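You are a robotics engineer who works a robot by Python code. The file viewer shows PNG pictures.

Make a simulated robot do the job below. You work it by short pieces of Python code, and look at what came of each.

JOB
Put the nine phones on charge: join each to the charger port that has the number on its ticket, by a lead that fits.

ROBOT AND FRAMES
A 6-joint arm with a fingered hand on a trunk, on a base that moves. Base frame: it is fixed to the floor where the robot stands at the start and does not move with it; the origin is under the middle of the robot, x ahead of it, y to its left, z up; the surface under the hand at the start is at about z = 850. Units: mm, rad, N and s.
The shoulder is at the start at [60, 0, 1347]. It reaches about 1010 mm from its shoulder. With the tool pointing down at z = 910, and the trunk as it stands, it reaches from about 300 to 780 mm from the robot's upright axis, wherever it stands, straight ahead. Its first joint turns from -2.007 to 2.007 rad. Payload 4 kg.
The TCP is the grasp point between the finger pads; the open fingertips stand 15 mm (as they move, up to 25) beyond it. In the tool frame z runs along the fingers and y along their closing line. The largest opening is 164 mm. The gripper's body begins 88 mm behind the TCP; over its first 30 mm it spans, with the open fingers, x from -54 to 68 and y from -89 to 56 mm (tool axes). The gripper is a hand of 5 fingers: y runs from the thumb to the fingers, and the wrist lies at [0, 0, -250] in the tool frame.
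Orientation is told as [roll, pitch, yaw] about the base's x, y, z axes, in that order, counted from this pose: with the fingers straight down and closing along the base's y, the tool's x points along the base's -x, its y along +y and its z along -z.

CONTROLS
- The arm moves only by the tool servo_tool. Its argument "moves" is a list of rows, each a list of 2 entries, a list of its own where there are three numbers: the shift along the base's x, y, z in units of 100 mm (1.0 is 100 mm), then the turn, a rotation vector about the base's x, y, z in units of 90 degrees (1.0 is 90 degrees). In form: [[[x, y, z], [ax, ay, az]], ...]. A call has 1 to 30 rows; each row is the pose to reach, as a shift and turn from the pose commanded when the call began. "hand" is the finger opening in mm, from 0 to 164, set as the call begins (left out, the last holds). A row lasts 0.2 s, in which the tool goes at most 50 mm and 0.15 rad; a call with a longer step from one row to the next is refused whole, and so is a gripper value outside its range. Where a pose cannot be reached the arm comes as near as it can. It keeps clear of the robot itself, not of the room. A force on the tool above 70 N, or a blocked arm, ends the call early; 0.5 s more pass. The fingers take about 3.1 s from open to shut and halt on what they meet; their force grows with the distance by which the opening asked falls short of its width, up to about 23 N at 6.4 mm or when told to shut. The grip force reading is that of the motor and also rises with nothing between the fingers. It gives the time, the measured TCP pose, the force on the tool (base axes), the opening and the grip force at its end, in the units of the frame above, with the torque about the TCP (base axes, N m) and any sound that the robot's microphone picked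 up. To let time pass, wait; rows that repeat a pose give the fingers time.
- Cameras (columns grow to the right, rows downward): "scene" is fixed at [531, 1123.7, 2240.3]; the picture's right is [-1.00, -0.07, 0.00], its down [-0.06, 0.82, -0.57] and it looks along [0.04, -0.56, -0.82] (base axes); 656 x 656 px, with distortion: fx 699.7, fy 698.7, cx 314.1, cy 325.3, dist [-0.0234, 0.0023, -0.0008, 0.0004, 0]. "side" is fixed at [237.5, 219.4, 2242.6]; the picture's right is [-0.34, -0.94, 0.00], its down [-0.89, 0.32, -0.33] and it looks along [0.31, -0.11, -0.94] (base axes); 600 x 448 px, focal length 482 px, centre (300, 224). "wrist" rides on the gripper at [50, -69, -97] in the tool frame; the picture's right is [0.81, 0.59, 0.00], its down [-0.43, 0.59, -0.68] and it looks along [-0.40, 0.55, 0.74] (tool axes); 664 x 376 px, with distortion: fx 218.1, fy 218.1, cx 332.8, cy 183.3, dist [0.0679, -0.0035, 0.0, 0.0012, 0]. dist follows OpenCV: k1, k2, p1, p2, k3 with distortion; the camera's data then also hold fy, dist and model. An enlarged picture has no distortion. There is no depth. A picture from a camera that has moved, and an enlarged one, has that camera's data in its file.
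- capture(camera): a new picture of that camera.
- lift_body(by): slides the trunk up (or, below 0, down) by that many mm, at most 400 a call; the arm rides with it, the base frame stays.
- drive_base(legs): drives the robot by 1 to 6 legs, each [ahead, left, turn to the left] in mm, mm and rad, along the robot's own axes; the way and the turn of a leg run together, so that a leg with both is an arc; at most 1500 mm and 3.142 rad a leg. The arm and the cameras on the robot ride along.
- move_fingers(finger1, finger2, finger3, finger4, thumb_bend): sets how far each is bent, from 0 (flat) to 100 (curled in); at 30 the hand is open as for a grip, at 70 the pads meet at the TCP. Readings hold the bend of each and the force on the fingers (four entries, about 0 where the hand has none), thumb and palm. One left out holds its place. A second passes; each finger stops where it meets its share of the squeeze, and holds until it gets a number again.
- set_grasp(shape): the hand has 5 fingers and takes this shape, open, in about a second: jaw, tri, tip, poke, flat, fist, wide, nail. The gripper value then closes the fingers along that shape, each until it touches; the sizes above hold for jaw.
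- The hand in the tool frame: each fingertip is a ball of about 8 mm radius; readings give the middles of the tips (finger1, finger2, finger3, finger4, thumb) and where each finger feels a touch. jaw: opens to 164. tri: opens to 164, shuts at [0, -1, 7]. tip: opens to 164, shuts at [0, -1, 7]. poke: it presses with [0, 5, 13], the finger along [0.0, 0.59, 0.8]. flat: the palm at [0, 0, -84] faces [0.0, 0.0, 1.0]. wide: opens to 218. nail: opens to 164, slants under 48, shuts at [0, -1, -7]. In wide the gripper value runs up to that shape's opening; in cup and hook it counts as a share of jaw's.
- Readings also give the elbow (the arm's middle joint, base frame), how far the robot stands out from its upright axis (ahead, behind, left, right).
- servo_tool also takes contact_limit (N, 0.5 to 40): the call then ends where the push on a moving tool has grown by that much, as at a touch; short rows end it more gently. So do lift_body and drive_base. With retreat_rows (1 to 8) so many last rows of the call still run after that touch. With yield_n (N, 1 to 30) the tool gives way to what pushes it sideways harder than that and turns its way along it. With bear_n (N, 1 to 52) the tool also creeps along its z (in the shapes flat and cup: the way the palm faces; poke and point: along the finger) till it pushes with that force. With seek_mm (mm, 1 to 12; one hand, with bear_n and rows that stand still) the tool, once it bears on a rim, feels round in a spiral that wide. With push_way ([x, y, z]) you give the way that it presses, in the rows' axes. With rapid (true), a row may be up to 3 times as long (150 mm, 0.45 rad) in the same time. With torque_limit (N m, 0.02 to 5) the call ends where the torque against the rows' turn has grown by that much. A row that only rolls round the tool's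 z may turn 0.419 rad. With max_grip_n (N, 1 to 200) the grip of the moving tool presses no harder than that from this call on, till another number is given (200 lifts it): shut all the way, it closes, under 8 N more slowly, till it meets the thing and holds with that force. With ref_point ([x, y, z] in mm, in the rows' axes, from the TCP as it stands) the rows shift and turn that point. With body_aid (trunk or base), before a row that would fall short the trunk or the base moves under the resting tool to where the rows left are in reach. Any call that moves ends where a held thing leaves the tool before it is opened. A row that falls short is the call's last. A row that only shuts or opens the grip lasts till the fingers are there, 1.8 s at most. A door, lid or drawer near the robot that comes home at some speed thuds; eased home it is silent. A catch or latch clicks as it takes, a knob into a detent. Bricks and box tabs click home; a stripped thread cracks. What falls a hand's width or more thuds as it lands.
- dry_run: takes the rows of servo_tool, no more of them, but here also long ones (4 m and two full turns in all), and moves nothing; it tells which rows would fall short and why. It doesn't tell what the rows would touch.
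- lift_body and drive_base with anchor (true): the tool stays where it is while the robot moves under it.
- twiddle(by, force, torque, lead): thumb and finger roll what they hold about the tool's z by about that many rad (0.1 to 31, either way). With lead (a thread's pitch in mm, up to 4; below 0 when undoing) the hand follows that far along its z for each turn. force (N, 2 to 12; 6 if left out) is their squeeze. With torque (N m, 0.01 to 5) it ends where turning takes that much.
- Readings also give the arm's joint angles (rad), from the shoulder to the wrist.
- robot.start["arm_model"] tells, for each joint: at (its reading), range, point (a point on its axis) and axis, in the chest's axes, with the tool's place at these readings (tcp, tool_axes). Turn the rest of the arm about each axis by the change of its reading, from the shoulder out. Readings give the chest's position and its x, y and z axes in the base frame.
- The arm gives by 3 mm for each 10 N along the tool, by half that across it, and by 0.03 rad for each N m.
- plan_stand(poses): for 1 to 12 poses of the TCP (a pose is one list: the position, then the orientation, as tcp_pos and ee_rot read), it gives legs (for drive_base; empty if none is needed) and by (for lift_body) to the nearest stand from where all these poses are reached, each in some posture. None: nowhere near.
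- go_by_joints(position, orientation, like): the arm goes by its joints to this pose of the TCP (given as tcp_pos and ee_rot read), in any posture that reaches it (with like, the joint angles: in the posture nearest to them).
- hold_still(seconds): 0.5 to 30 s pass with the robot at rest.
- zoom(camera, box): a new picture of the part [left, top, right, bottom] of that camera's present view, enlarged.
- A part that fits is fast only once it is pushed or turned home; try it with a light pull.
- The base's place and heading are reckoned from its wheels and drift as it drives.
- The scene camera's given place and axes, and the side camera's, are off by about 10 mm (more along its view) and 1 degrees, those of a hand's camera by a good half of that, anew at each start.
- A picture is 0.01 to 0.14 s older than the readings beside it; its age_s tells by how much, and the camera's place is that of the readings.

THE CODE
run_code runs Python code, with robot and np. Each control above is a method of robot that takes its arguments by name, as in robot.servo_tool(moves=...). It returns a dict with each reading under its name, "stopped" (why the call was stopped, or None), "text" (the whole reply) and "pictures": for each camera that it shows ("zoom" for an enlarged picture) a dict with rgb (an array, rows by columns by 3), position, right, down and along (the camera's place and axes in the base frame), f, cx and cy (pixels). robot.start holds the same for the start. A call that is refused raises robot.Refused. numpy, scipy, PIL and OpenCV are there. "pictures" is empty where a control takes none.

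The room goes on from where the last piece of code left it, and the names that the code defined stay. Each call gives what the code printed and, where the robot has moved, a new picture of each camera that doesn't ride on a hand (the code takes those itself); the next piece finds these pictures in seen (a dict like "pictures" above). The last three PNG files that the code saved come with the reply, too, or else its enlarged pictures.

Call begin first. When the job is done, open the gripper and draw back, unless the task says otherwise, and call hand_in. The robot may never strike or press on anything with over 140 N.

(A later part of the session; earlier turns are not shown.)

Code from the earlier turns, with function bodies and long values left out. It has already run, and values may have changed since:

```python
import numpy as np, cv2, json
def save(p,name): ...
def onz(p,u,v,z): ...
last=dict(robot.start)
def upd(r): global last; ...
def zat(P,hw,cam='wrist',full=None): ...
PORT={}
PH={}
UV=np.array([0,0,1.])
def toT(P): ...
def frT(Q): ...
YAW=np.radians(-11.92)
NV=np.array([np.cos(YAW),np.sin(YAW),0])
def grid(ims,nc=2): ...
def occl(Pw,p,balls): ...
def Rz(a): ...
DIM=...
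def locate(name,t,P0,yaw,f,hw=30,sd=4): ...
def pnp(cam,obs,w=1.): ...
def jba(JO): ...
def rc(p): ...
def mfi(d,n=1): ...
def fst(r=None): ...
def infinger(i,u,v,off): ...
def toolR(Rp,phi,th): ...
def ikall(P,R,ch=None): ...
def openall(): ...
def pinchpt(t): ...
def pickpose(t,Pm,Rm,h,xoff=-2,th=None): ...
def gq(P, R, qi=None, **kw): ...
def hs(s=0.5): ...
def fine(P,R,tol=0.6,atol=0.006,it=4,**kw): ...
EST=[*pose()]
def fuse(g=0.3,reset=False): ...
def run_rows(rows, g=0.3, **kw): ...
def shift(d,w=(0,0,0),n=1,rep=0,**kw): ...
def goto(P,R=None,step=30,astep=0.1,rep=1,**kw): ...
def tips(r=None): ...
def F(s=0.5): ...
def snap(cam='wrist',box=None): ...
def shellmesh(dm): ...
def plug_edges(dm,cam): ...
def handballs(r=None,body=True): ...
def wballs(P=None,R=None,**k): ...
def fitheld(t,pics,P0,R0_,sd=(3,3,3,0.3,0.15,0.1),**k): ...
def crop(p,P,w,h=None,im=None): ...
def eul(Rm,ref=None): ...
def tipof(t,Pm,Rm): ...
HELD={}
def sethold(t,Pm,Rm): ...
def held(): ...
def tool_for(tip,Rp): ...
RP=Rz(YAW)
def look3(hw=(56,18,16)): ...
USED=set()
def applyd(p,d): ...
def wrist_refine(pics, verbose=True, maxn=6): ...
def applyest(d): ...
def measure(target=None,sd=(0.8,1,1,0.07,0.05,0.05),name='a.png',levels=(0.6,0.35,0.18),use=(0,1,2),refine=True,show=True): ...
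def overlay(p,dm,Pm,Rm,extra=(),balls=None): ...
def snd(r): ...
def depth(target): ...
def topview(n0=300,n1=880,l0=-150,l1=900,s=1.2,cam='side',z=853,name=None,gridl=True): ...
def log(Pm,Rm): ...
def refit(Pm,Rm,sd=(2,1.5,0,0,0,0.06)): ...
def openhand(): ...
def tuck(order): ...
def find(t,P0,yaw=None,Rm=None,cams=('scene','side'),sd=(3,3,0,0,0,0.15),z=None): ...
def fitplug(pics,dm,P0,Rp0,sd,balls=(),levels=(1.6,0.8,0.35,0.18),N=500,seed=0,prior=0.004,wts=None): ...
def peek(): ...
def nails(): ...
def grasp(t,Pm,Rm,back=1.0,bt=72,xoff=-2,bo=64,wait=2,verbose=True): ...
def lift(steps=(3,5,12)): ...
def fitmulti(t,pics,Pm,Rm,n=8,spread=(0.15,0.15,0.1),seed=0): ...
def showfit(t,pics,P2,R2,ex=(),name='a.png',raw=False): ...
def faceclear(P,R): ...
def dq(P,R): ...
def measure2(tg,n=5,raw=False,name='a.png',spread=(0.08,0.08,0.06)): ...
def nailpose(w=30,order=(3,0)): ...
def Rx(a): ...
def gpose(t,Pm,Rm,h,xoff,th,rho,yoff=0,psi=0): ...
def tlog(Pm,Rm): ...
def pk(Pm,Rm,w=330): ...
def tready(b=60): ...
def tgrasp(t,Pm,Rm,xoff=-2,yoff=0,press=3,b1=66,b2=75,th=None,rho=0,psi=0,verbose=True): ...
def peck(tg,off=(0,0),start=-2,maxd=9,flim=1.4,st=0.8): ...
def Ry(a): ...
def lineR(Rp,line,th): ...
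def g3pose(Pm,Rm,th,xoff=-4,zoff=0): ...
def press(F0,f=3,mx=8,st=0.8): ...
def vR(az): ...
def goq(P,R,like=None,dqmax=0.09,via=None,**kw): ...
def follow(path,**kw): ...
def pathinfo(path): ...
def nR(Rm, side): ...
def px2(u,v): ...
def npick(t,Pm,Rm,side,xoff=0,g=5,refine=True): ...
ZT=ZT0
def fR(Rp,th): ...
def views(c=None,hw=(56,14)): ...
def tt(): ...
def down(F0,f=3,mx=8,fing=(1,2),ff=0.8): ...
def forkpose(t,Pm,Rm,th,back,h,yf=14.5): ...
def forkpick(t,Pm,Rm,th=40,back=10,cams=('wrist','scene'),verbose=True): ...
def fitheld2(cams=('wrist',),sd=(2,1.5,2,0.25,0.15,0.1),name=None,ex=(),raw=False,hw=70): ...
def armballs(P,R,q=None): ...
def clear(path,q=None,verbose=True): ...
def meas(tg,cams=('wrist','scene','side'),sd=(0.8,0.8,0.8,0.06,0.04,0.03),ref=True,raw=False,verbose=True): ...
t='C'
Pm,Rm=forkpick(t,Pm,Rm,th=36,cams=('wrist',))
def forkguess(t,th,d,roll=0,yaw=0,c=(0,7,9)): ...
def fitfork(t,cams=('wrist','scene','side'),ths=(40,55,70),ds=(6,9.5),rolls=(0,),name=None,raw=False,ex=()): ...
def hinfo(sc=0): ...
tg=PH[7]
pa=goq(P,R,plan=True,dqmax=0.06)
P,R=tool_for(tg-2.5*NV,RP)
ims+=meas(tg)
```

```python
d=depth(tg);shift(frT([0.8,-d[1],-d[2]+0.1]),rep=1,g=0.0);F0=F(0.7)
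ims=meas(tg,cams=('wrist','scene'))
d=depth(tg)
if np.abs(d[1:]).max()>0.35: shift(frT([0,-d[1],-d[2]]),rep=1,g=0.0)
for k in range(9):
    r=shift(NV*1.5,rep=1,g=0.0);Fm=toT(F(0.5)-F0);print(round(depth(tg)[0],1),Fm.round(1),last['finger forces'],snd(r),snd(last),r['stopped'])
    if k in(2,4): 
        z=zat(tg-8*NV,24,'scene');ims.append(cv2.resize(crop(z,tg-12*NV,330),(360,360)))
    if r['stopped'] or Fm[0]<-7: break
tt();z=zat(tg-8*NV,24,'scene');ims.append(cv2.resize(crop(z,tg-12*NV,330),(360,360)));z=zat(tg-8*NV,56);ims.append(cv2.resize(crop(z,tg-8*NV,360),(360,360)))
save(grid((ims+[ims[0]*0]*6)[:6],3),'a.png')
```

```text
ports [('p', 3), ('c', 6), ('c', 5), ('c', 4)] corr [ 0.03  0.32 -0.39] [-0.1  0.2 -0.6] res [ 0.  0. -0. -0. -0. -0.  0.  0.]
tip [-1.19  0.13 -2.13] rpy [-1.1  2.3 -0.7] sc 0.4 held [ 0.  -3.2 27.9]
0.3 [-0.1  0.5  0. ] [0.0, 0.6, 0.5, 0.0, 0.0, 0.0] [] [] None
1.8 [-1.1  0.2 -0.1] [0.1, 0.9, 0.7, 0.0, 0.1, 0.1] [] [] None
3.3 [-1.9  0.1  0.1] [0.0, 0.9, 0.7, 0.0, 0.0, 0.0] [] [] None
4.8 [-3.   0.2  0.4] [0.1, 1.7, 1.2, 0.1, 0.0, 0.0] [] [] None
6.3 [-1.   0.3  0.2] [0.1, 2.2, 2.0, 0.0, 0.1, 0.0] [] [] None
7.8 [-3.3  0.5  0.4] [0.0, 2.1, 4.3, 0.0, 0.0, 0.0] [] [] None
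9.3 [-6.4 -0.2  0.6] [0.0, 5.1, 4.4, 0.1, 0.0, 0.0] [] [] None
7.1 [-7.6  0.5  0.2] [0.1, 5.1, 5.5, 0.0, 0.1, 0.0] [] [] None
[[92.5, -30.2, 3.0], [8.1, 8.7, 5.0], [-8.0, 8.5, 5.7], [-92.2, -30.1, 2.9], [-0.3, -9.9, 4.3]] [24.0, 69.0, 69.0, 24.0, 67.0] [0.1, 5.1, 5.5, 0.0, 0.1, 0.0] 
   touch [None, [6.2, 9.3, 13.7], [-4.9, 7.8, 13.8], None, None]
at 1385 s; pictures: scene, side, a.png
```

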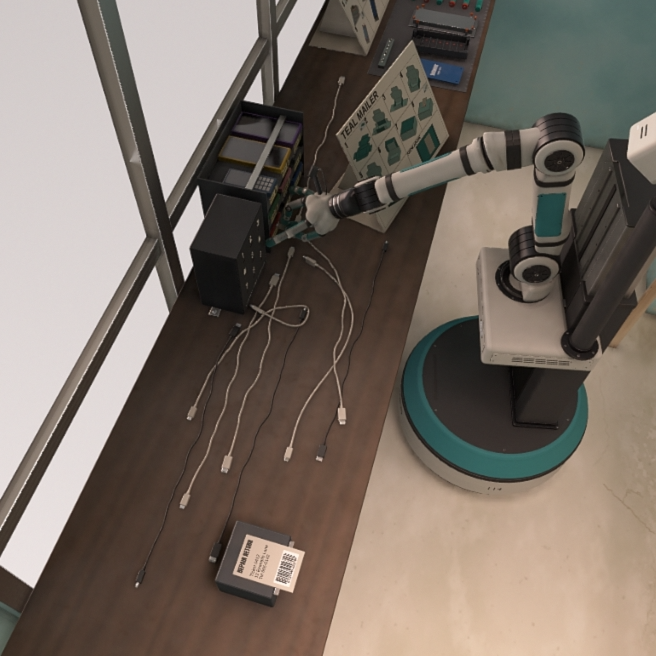

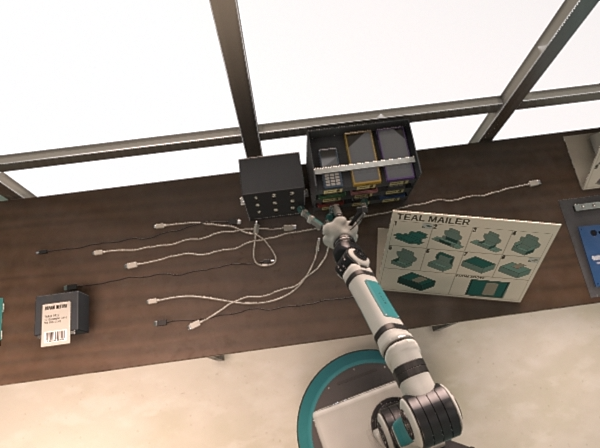

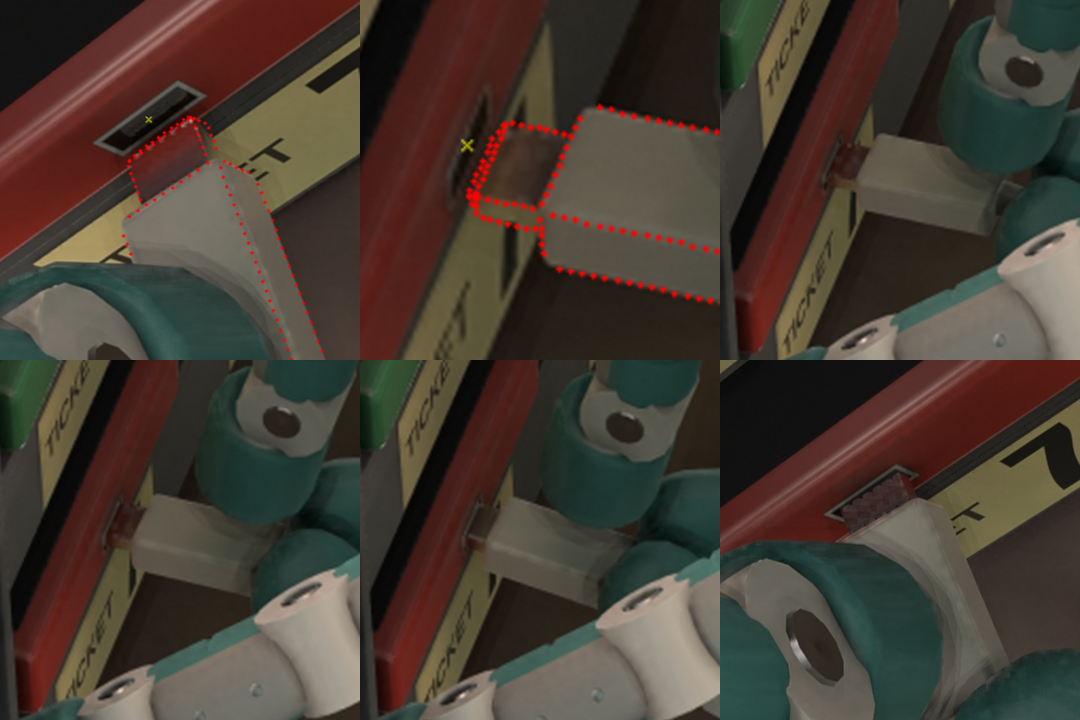

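```python
def inport(t,tg,d0=3,cams=('wrist','scene','side'),sd=(1.5,0.4,0.4,0.05,0.1,0.08),raw=False,ref=True):
    if ref: applyest(wrist_refine(None,False))
    Pm=tg+NV*(d0-DIM[t]['l']-DIM[t]['L']/2);c=tg-10*NV
    pics=[zat(c,{'wrist':56,'scene':24,'side':24}[k],k) for k in cams]
    dm=dict(DIM[t]);P2,R2,sc,mu=fitplug(pics,dm,Pm,RP,(sd[0],1,1.2)+tuple(sd[3:]),balls=wballs()[:-2]+[(tg+NV*6,6.0)],levels=(0.9,0.5,0.25,0.18),N=350,prior=0.001)
    HELD['t']=t;sethold(t,P2,R2);print('in port: tip',depth(tg).round(2),'rpy',eul(R2).round(1),round(sc,2),'rear',(HELD['P']-HELD['R'][:,0]*DIM[t]['L']/2).round(1))
    return showfit(t,pics,P2,R2,[tg],None,raw)
ims=inport(t,tg)
for k in range(4):
    r=shift(NV*1.2,rep=1,g=0.0);Fm=toT(F(0.5)-F0);print(k,Fm.round(1),last['finger forces'],snd(r),snd(last),r['stopped'])
    if r['stopped'] or Fm[0]<-15: break
tt();ims+=inport(t,tg)
save(grid(ims,3),'a.png')
```

```text
in port: tip [ 3.01 -0.3   0.17] rpy [ 2.4 -6.3 -2.6] 0.34 rear [-0.7  9.9 16.8]
0 [-9.4  1.5 -0.1] [0.1, 5.1, 6.7, 0.0, 0.0, 0.1] [] [] None
1 [-10.7   0.4  -0.8] [0.1, 7.0, 5.5, 0.0, 0.0, 0.1] [] [] None
2 [-11.3   1.4  -0.5] [0.0, 6.7, 6.4, 0.0, 0.1, 0.0] [] [] None
3 [-12.5   0.9  -0.8] [0.0, 7.8, 6.9, 0.1, 0.0, 0.0] [] [] None
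[[92.5, -30.2, 3.0], [6.8, 12.3, 6.1], [-8.2, 12.0, 6.7], [-92.2, -30.1, 2.9], [-0.3, -9.9, 4.3]] [24.0, 68.0, 67.0, 24.0, 67.0] [0.0, 7.8, 6.9, 0.1, 0.0, 0.0] 
   touch [None, [5.3, 10.8, 15.6], [-7.3, 11.2, 15.7], None, None]
in port: tip [ 2.8  -0.11  0.32] rpy [ -2.8 -12.1  -4.9] 0.3 rear [-0.8 12.5 14.4]
at 1401 s; pictures: scene, side, a.png
```

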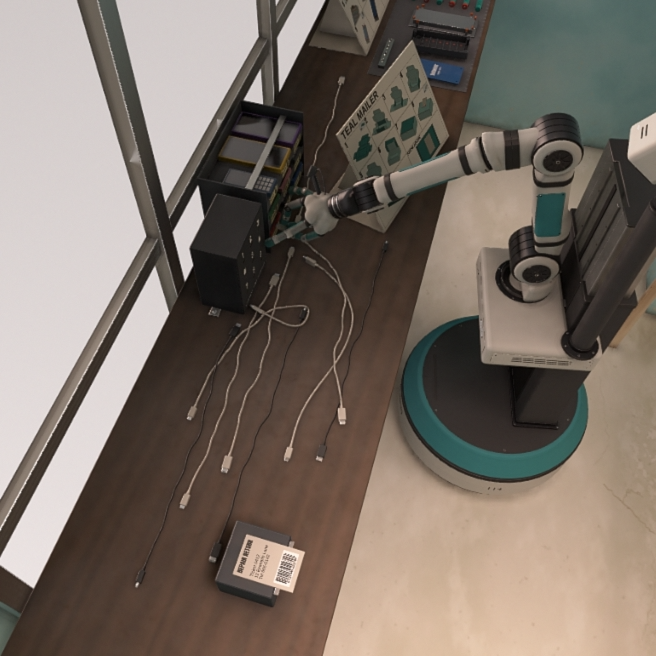

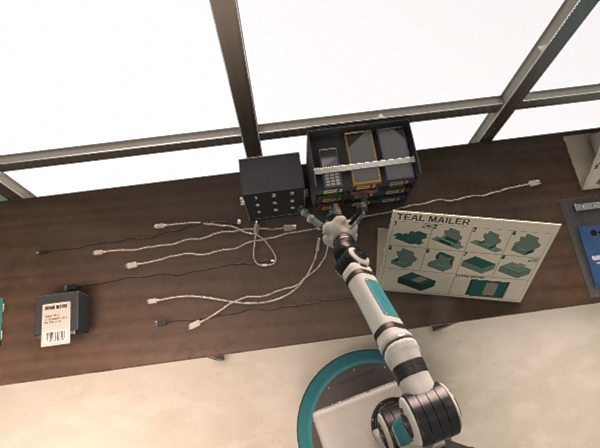

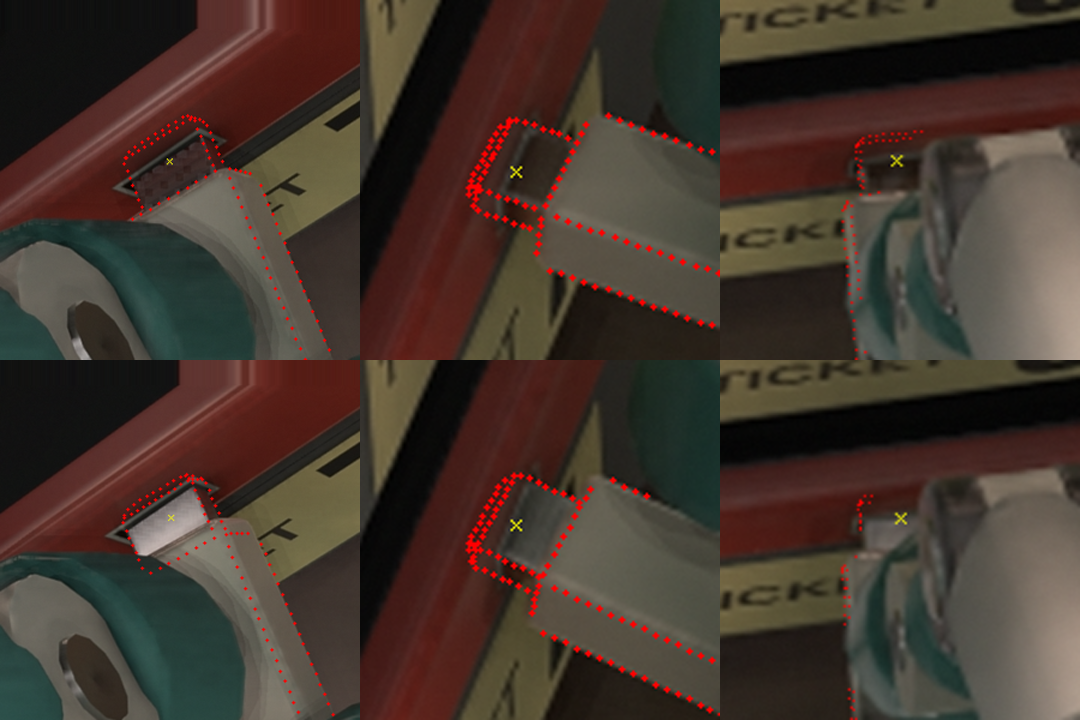

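```python
for k in range(3):
    r=shift(frT([0,-0.75,2.0]),rep=1,g=0.0);Fm=toT(F(0.5)-F0);print(k,Fm.round(1),last['finger forces'],snd(r),snd(last),r['stopped'])
tt();ims=inport(t,tg,4,raw=True)
save(grid(ims,3),'a.png')
```

```text
0 [-12.2   1.6  -0.8] [0.0, 7.2, 6.7, 0.0, 0.1, 0.0] [] [] None
1 [-11.4   0.6   0.4] [0.0, 7.0, 6.2, 0.0, 0.0, 0.0] [] [] None
2 [-9.   0.4  1.1] [0.1, 5.3, 5.7, 0.0, 0.0, 0.0] ['heard: snap'] [] None
[[92.5, -30.2, 3.0], [7.3, 10.5, 6.2], [-8.7, 8.4, 5.8], [-92.2, -30.1, 2.9], [-0.3, -9.9, 4.3]] [24.0, 68.0, 69.0, 24.0, 67.0] [0.1, 5.3, 5.7, 0.0, 0.0, 0.0] 
   touch [None, [6.4, 8.0, 14.0], [-5.8, 9.5, 14.0], None, None]
in port: tip [ 6.2  -0.2  -0.24] rpy [-1.2  5.5 -0.9] 0.36 rear [-0.6 10.9 16.4]
at 1411 s; pictures: scene, side, a.png
```

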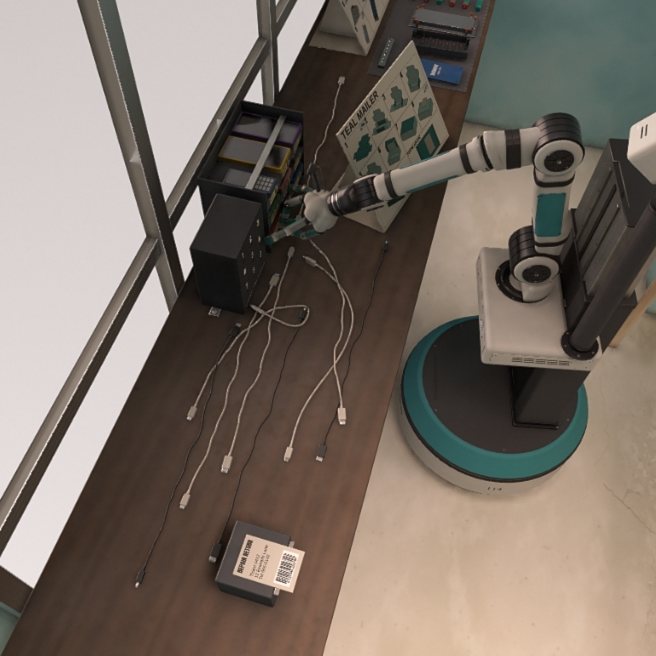

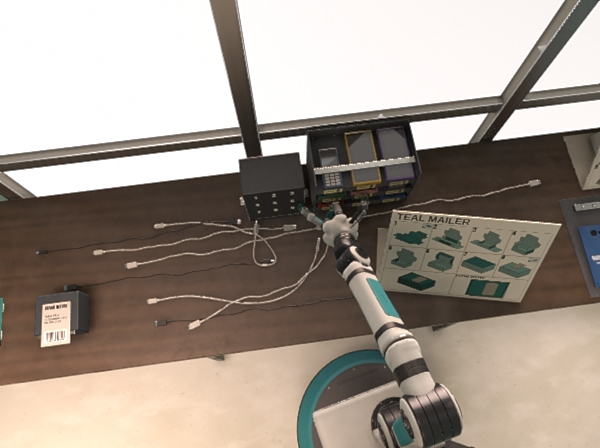

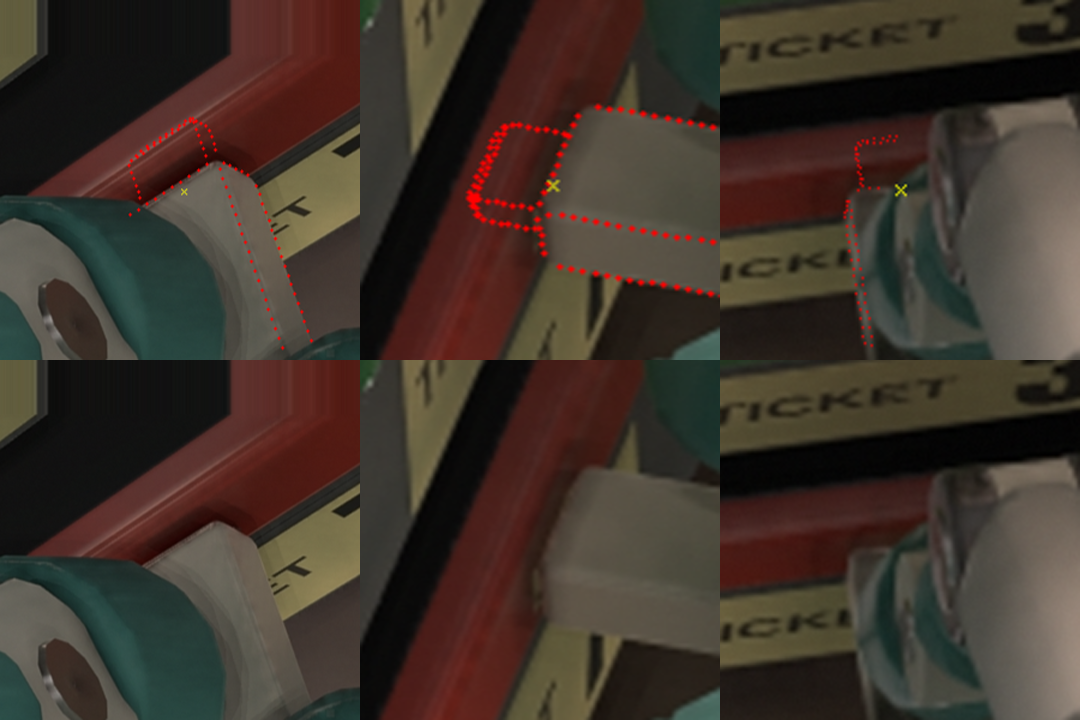

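```python
r=shift(frT([0.5,0,-2.0]),rep=1,g=0.0);print(toT(F()-F0).round(1),snd(r),snd(last))
for k in range(4):
    r=shift(frT([-3.5,0,-0.8]),rep=1,g=0.0);print(toT(F()-F0).round(1),last['finger forces'],snd(r),snd(last),r['stopped'])
r=shift([0,0,0],rep=2,hand=26);hs();r=shift(frT([-8,0,22]),n=3,rep=1);print(snd(r));hs();HELD.clear()
USED.add(('p',7)) if isinstance(USED,set) else USED.append(('p',7))
ims=inport('C',tg,6.5,raw=True);HELD.clear()
save(grid(ims,3),'a.png')
```

```text
[-8.6  0.3  1.6] [] []
[-3.4  0.2  0.4] [0.1, 3.1, 3.1, 0.1, 0.1, 0.0] [] [] None
[0.6 0.2 0.4] [0.0, 0.0, 0.1, 0.0, 0.0, 0.1] [] [] None
[0.6 0.4 0.2] [0.0, 0.0, 0.1, 0.0, 0.0, 0.0] [] [] None
[-0.1  0.3  0.6] [0.0, 0.0, 0.1, 0.1, 0.0, 0.0] [] [] None
[]
in port: tip [ 6.95 -0.19  0.27] rpy [ 0.3 -2.2 -0.5] 0.41 rear [ 0.8 17.1 43.7]
at 1423 s; pictures: scene, side, a.png
```

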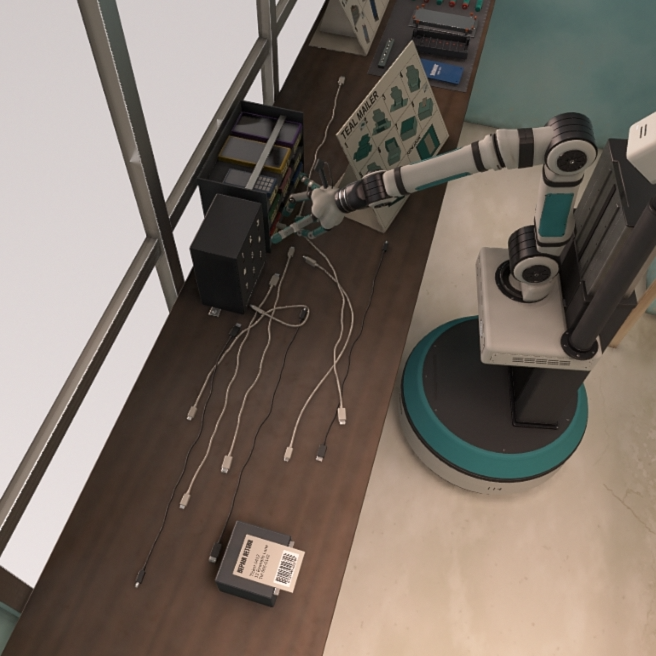

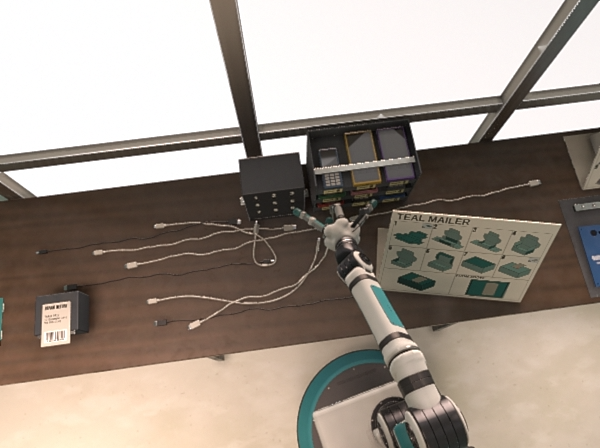

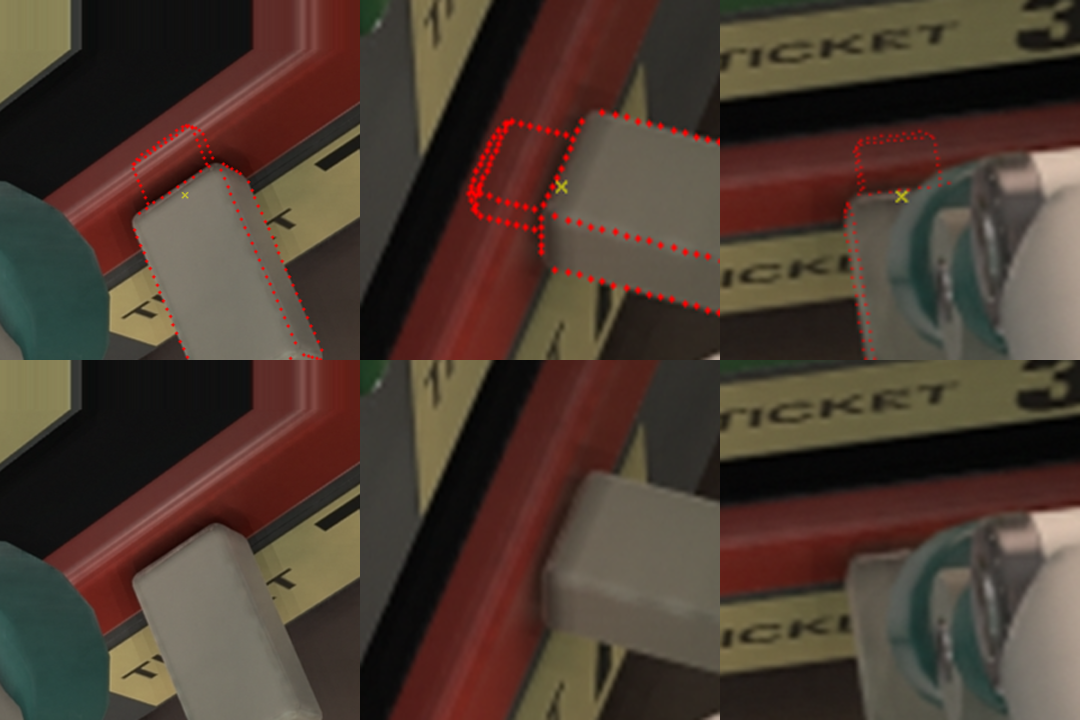

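```python
pa=goq(frT([560,200,1010]),fR(RP,36),plan=True);clear(pa);follow(pa)
pa=goq(frT([400,470,960]),fR(RP@Rz(np.radians(60)),36),plan=True);clear(pa);follow(pa);print(last['joint angles'])
topview(290,720,0,800,s=1.4,cam='scene',name='b.png')
```

```text
clear sign/table/faces [68. 73. 25.] q [-0.28 -0.11  0.    1.89 -0.38  0.84 -2.48]
no ik 29.732295006281365 [-0.78 -0.04  0.    1.94 -0.17  0.59 -3.  ]
Traceback (most recent call last):
  File "code118", line 3, in <module>
    pa=goq(frT([400,470,960]),fR(RP@Rz(np.radians(60)),36),plan=True);clear(pa);follow(pa);print(last['joint angles'])
                                                                      ~~~~~^^^^
  File "code106", line 9, in clear
    for P,R in path:
               ^^^^
TypeError: 'NoneType' object is not iterable
at 1426 s; pictures: scene, side
```

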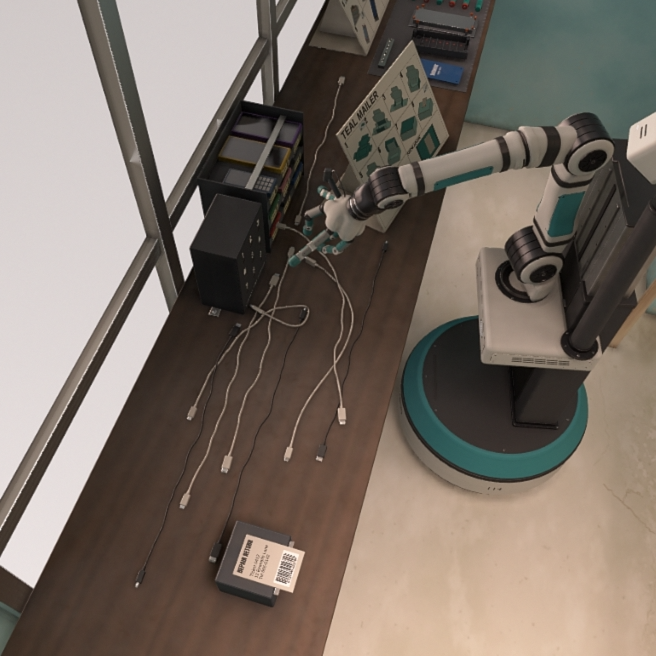

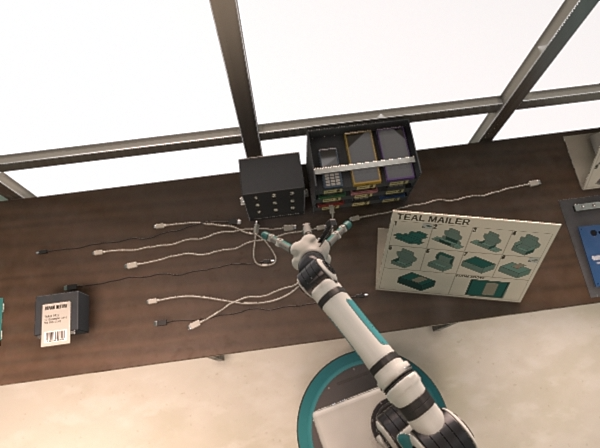

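```python
topview(290,720,0,800,s=1.4,cam='scene',name='b.png')
s=snap('scene');X=onz(s,342,415,854);print(toT(X))
t='A';Pm,Rm,ims=find(t,X,yaw=YAW+np.radians(75),cams=('scene','side'),sd=(4,4,0,0,0,0.3));save(grid(ims,2),'a.png')
ZF=6.5;P,R=forkpose(t,Pm,Rm,36,10,10);print([np.round(q,2).tolist() for q in ikall(P,R)],last['joint angles'])
P,R=tool_for2=(PORT[7]-25*NV+10*UV,fR(RP,52));print([np.round(q,2).tolist() for q in ikall(P,R)])
```

```text
[400.95 546.46 854.  ]
find A [401.5  545.34 854.  ] [  0.    0.  108.2] 0.5
[[-0.56, 0.37, 0.0, 1.64, -2.44, -0.96, -1.49], [-0.56, 0.37, 0.0, 1.64, 0.71, 0.96, 1.65]] [-0.281, -0.122, 0.0, 1.901, -0.393, 0.829, -2.463]
[[-0.44, 0.31, 0.0, 1.76, -1.1, 0.56, -1.68], [-0.44, 0.31, 0.0, 1.76, 2.05, -0.56, 1.46]]
at 1426 s; pictures: b.png, a.png
```

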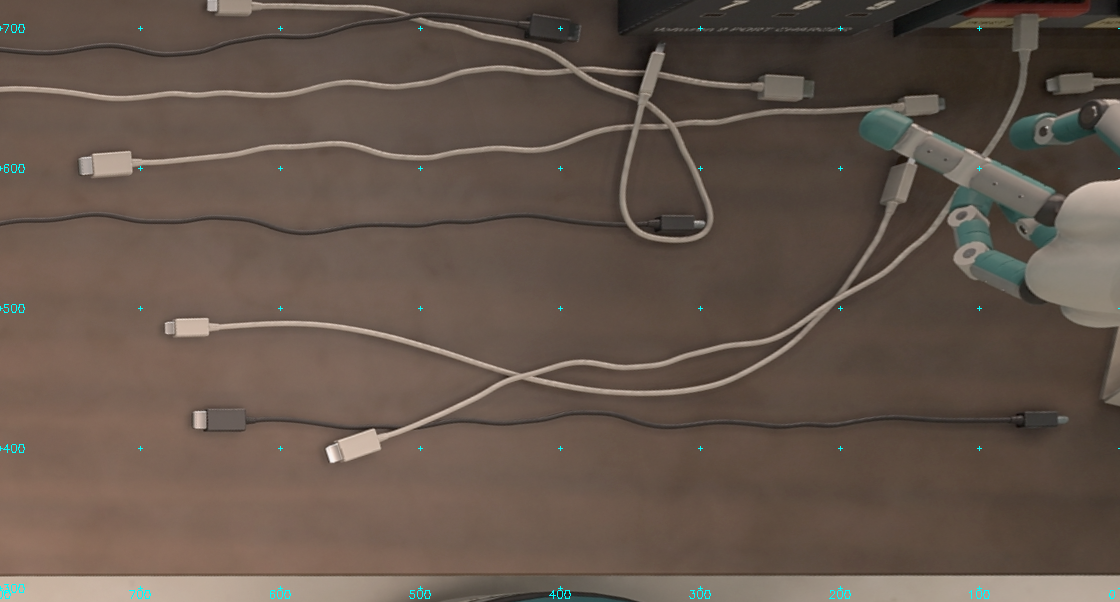

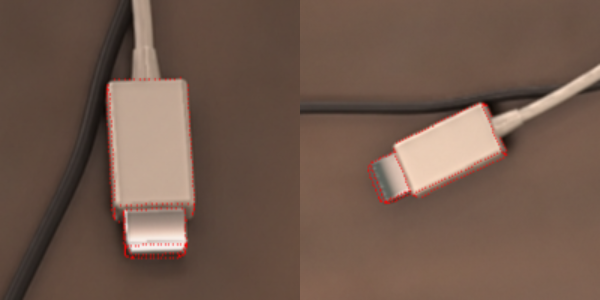

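```python
def bestq(P,R,fam=None):
    S_=ikall(P,R);qa=np.array(last['joint angles'])
    if not S_: return None
    return min(S_,key=lambda q:np.abs(q-qa)@[2,2,0,2,1,1,0.6])
def move(P,R,like=None,mins=(8,5,3),**kw):
    q=like if like is not None else bestq(P,R)
    if q is None: raise RuntimeError('no ik')
    pa=goq(P,R,like=q,plan=True,**kw);m=clear(pa[::2]+pa[-1:],verbose=False)
    if any(a<b for a,b in zip(m,mins)): print('clear',np.round(m),np.round(q,2));raise RuntimeError('too close')
    return follow(pa)
def npick(t,Pm,Rm,side,xoff=0,g=5,refine=True,op=11):
    R=nR(Rm,side);W=DIM[t]['W'];shift([0,0,0],rep=0,hand=W+op)
    P=Pm+Rm[:,0]*xoff+R@[0,1.7,0];P[2]=ZT+22;goto(P,R);hs()
    if refine: Pm,Rm,ims=find(t,Pm,Rm=Rm,cams=('wrist',),sd=(2,2,0,0,0,0.05));R=nR(Rm,side)
    P=Pm+Rm[:,0]*xoff+R@[0,1.7,0];P[2]=ZT+6;goto(P,R,step=10);F0=F()
    for i in range(10):
        shift([0,0,-1.2],rep=1,g=0.1)
        if min(last['finger forces'][k] for k in(1,2,4))>0.4 or (F()-F0)[2]>5: break
    print('down',toT(EST[0]),last['finger forces'])
    r=shift([0,0,0],rep=2,hand=0,max_grip_n=g);sethold(t,Pm,Rm)
    r=shift([0,0,24],n=3,rep=1);print('held',last['grip_width'],last['finger forces'],r['stopped'])
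    return Pm,Rm
for side in(1,-1):
    R=nR(Rm,side);print(side,toT(-R[:,1]).round(1),[np.round(q,2).tolist() for q in ikall(Pm+[0,0,60],R)],[np.round(q,2).tolist() for q in ikall(frT([520,420,860]),nR(RP,side))])
```

```text
1 [-1.  -0.3 -0. ] [] [[-0.51, 0.55, 0.0, 1.29, 0.0, 1.3, 2.29]]
-1 [1.  0.3 0. ] [] [[-0.51, 0.55, 0.0, 1.29, 0.0, 1.3, -0.85]]
at 1426 s; pictures: none, as the robot has not moved
```

```python
def trunk(z,anchor=True):
    d=z-last['chest position'][2]
    if abs(d)>5:
        r=upd(robot.lift_body(by=float(d),anchor=anchor));fuse(reset=True)
        if r['stopped']: print('trunk',r['stopped'])
trunk(1100)
R=nR(Rm,-1);move(Pm+[0,0,90],R);upd(robot.set_grasp(shape='nail'));print(last['joint angles'])
Pm,Rm=npick(t,Pm,Rm,-1,xoff=2,op=7)
ims=[peek()]
def putheld(dest,az,h=0.8,lift=25,op=12):
    Rp=RP@Rz(np.radians(az));R=Rp@HELD['R'].T;c=frT([dest[0],dest[1],ZT+DIM[HELD['t']]['H']/2+h]);P=c-R@HELD['P']
    goto(P+[0,0,lift],R,step=18,astep=0.08);
    if last['shape']=='nail': shift([0,0,-lift+8],n=2)
    goto(P,R,step=5,rep=0);shift([0,0,0],rep=2,hand=DIM[HELD['t']]['W']+op);shift([0,0,50],n=3,rep=1);t=HELD['t'];HELD.clear();return c,Rp
Pm,Rm=putheld((525,425),5)
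Pm,Rm,im2=find(t,Pm,Rm=Rm,cams=('wrist','scene'),sd=(4,4,0,0,0,0.3));save(grid([cv2.resize(ims[0],(300,300))]+im2,3),'a.png')
```

```text
[-0.787, 0.682, 0.0, 1.351, 0.007, 1.108, -2.466]
find A [398.97 546.61 854.  ] [  0.    0.  108.1] 0.61
down [397.39 547.7  850.96] [0.0, 0.1, 0.0, 0.0, 0.1, 0.1]
held 15.2 [0.0, 2.7, 2.6, 0.1, 4.8, 0.1] None
find A [524.87 427.69 854.  ] [0.  0.  8.8] 0.41
at 1459 s; pictures: scene, side, a.png
```

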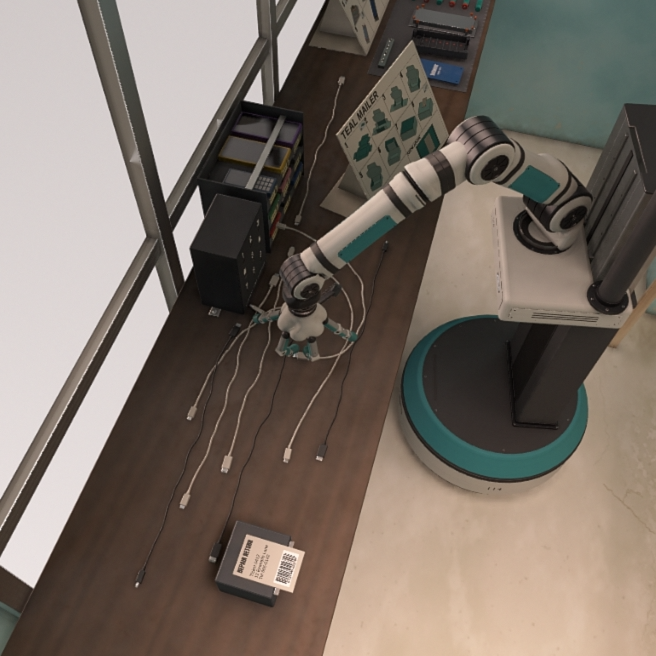

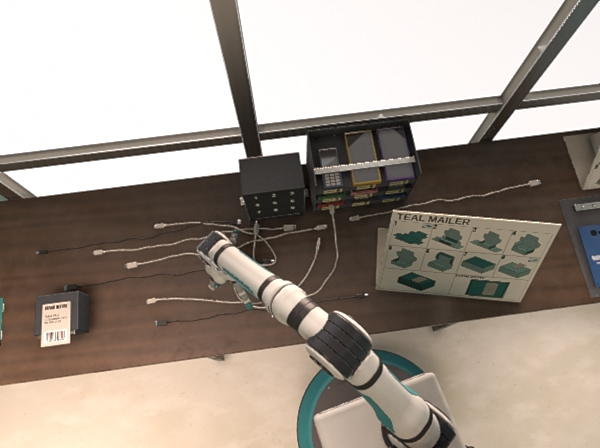

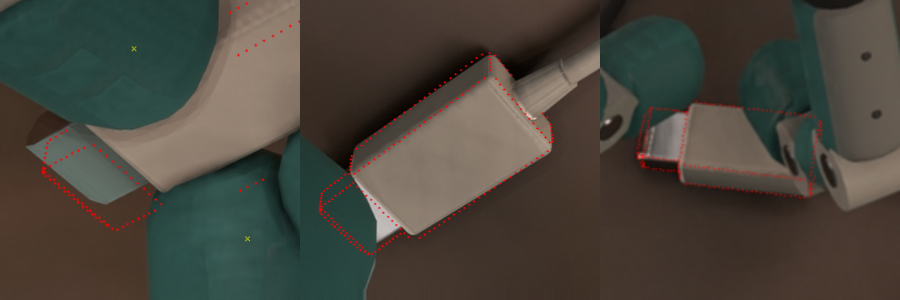

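```python
P,R=forkpose(t,Pm,Rm,36,10,70);move(P,R);upd(robot.set_grasp(shape='tri'));print(last['joint angles'])
Pm,Rm=forkpick(t,Pm,Rm,th=36,cams=('wrist',))
shift([0,0,16],n=2,rep=1);hs();tt();ims=[np.hstack(views(EST[0]+EST[1]@[0,-5,20],hw=(70,20)))]
shift([0,0,30],n=3,rep=1);hs();tt();ims.append(np.hstack(views(EST[0]+EST[1]@[0,-5,20],hw=(70,20))))
save(np.vstack(ims),'a.png')
```

```text
[-0.703, 0.433, 0.0, 1.927, -0.974, 0.508, -1.567]
find A [523.41 428.46 854.  ] [0.  0.  6.6] 0.53
b [66.0, 66.0, 65.0] f [2.0, 2.5, 0.0] tips [[-22.7, -9.6, 3.8], [-24.1, 10.4, 3.1], [1.3, 0.1, 21.7]] touch [[-26.9, -10.4, -4.3], [-26.6, 10.6, -4.6], None] F [-0.6  0.2  4.7]
b [67.0, 67.0, 66.0] f [1.5, 2.9, 0.0] tips [[-21.6, -8.8, 3.6], [-21.8, 9.0, 3.2], [-0.4, 0.4, 19.7]] touch [[-24.9, -7.5, -3.7], [-23.9, 8.4, -5.2], None] F [0.1 0.2 3.4]
b [68.0, 67.0, 67.0] f [3.6, 2.2, 0.1] tips [[-20.5, -8.2, 3.1], [-21.8, 9.8, 3.6], [-1.6, -0.1, 17.2]] touch [[-22.0, -7.0, -3.3], [-22.3, 7.1, -3.0], None] F [ 0.8 -0.6  4.5]
b [70.0, 70.0, 68.0] f [2.1, 1.4, 0.0] tips [[-19.0, -8.1, 4.9], [-18.5, 8.4, 5.0], [-7.9, 0.1, 15.2]] touch [[-17.9, -5.4, -0.4], [-17.9, 4.6, 1.3], None] F [ 0.2 -0.6  1.3]
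[[96.7, -31.4, 2.3], [7.6, 6.5, 6.3], [-8.3, 7.1, 5.4], [-93.4, -29.8, 3.2], [0.0, -7.5, 3.4]] [19.0, 70.0, 70.0, 24.0, 68.0] [0.0, 0.8, 0.9, 0.1, 0.0, 0.0] 
   touch [None, [2.2, 5.0, 9.3], [-3.3, 6.2, 7.8], None, None]
[[96.7, -31.4, 2.3], [7.6, 6.5, 6.3], [-8.3, 7.1, 5.4], [-93.4, -29.8, 3.2], [0.0, -7.5, 3.4]] [19.0, 70.0, 70.0, 24.0, 68.0] [0.0, 0.7, 0.8, 0.1, 0.1, 0.0] 
   touch [None, [2.1, 5.0, 9.4], [-3.3, 6.1, 7.6], None, None]
at 1492 s; pictures: scene, side, a.png
```

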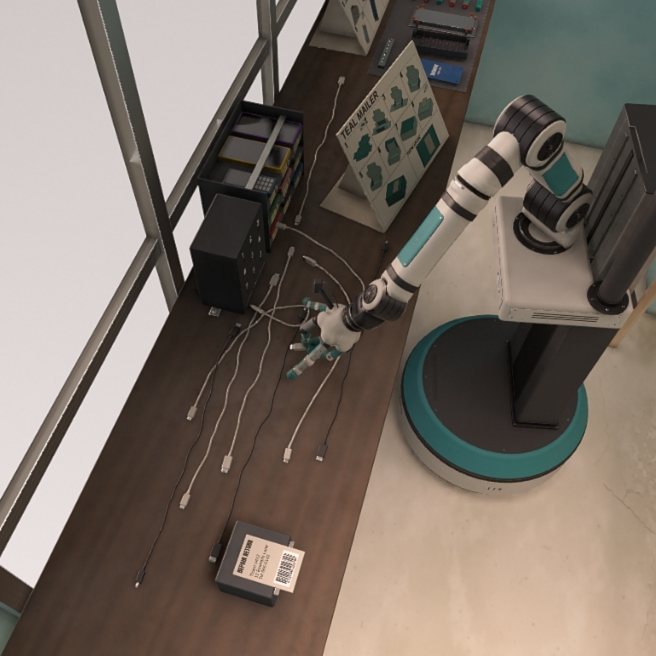

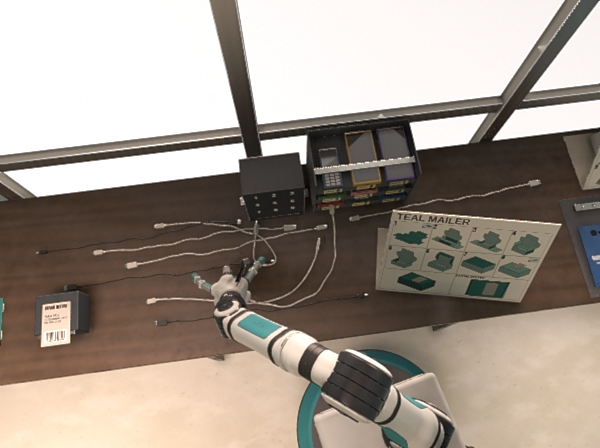

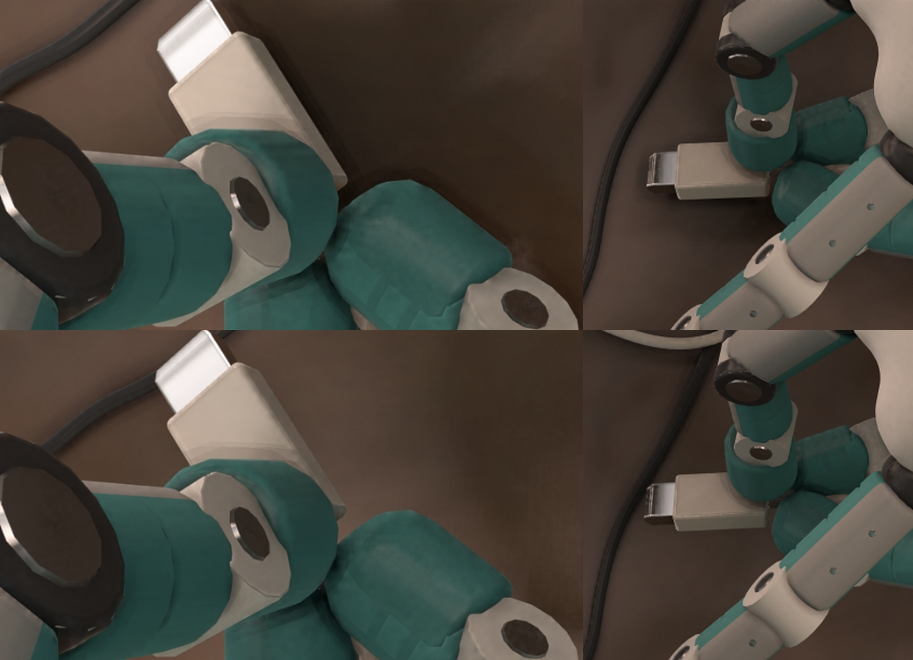

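```python
def approach(tg,first=True):
    ims=[]
    if first:
        ims+=fitfork(HELD['t'],cams=('wrist','scene'),ths=(42,55),ds=(6,9))
        P,R=tool_for(tg-18*NV+2*UV,RP);move(P,R,dqmax=0.06);hs(0.8)
        ims=meas(tg,sd=(1.2,1,1.5,0.12,0.06,0.05))
    P,R=tool_for(tg-3*NV+0.5*UV,RP);goto(P,R,step=5,astep=0.03,g=0.1);hs(0.7)
    for k in range(3):
        im=meas(tg,cams=('wrist','scene'),verbose=False);d=depth(tg);e=eul(held()[1])
        if np.abs(e).max()>3.5: P,R=tool_for(tg-2.2*NV+0.2*UV,RP);goto(P,R,step=3,astep=0.03,g=0.0);hs(0.5);continue
        shift(frT([-1.8-d[0],-d[1],0.2-d[2]]),rep=1,g=0.0)
        if np.abs(d[1:]).max()<0.8: break
    return ims+im
tg=PORT[7]
move(frT([590,380,925]),fR(RP,46));hs()
ims=approach(tg);tt();print(last['joint angles'])
save(grid(ims+[ims[0]*0],3),'a.png')
```

```text
[0.35, 0.34, 0.27, 0.17]
held [ -2.8 -10.1  22.6] rear [-1.  -0.6 12.5] theta 46.7 rel rpy [3.7 0.  7.6] world [4.  0.9 7.4] 0.34
ports [('c', 7), ('c', 8)] corr [ 0.82 -0.6   1.07] [-1.1 -0.5  0.7] res [ 0.   0.  -0.  -0.1]
tip [-15.77   0.41   0.52] rpy [-1.6  0.  -0.1] sc 0.46 held [-3.8 -8.9 25.7]
tip [-3.87 -1.06  0.72] rpy [ 1.4  0.  -0.3] sc 0.5 held [-3.8 -8.8 25.7]
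tip [-1.93 -0.65 -0.04] rpy [ 1.9 -0.7 -0.3] sc 0.52 held [-3.7 -8.9 25.6]
[[96.7, -31.4, 2.3], [7.6, 6.5, 6.3], [-8.3, 7.1, 5.4], [-93.4, -29.8, 3.2], [0.0, -7.5, 3.4]] [19.0, 69.0, 70.0, 24.0, 68.0] [0.1, 0.7, 0.8, 0.0, 0.1, 0.0] 
   touch [None, [1.5, 4.3, 9.7], [-2.5, 6.1, 8.7], None, None]
[-0.494, 0.602, 0.0, 1.82, -1.412, 0.6, -1.14]
at 1498 s; pictures: scene, side, a.png
```

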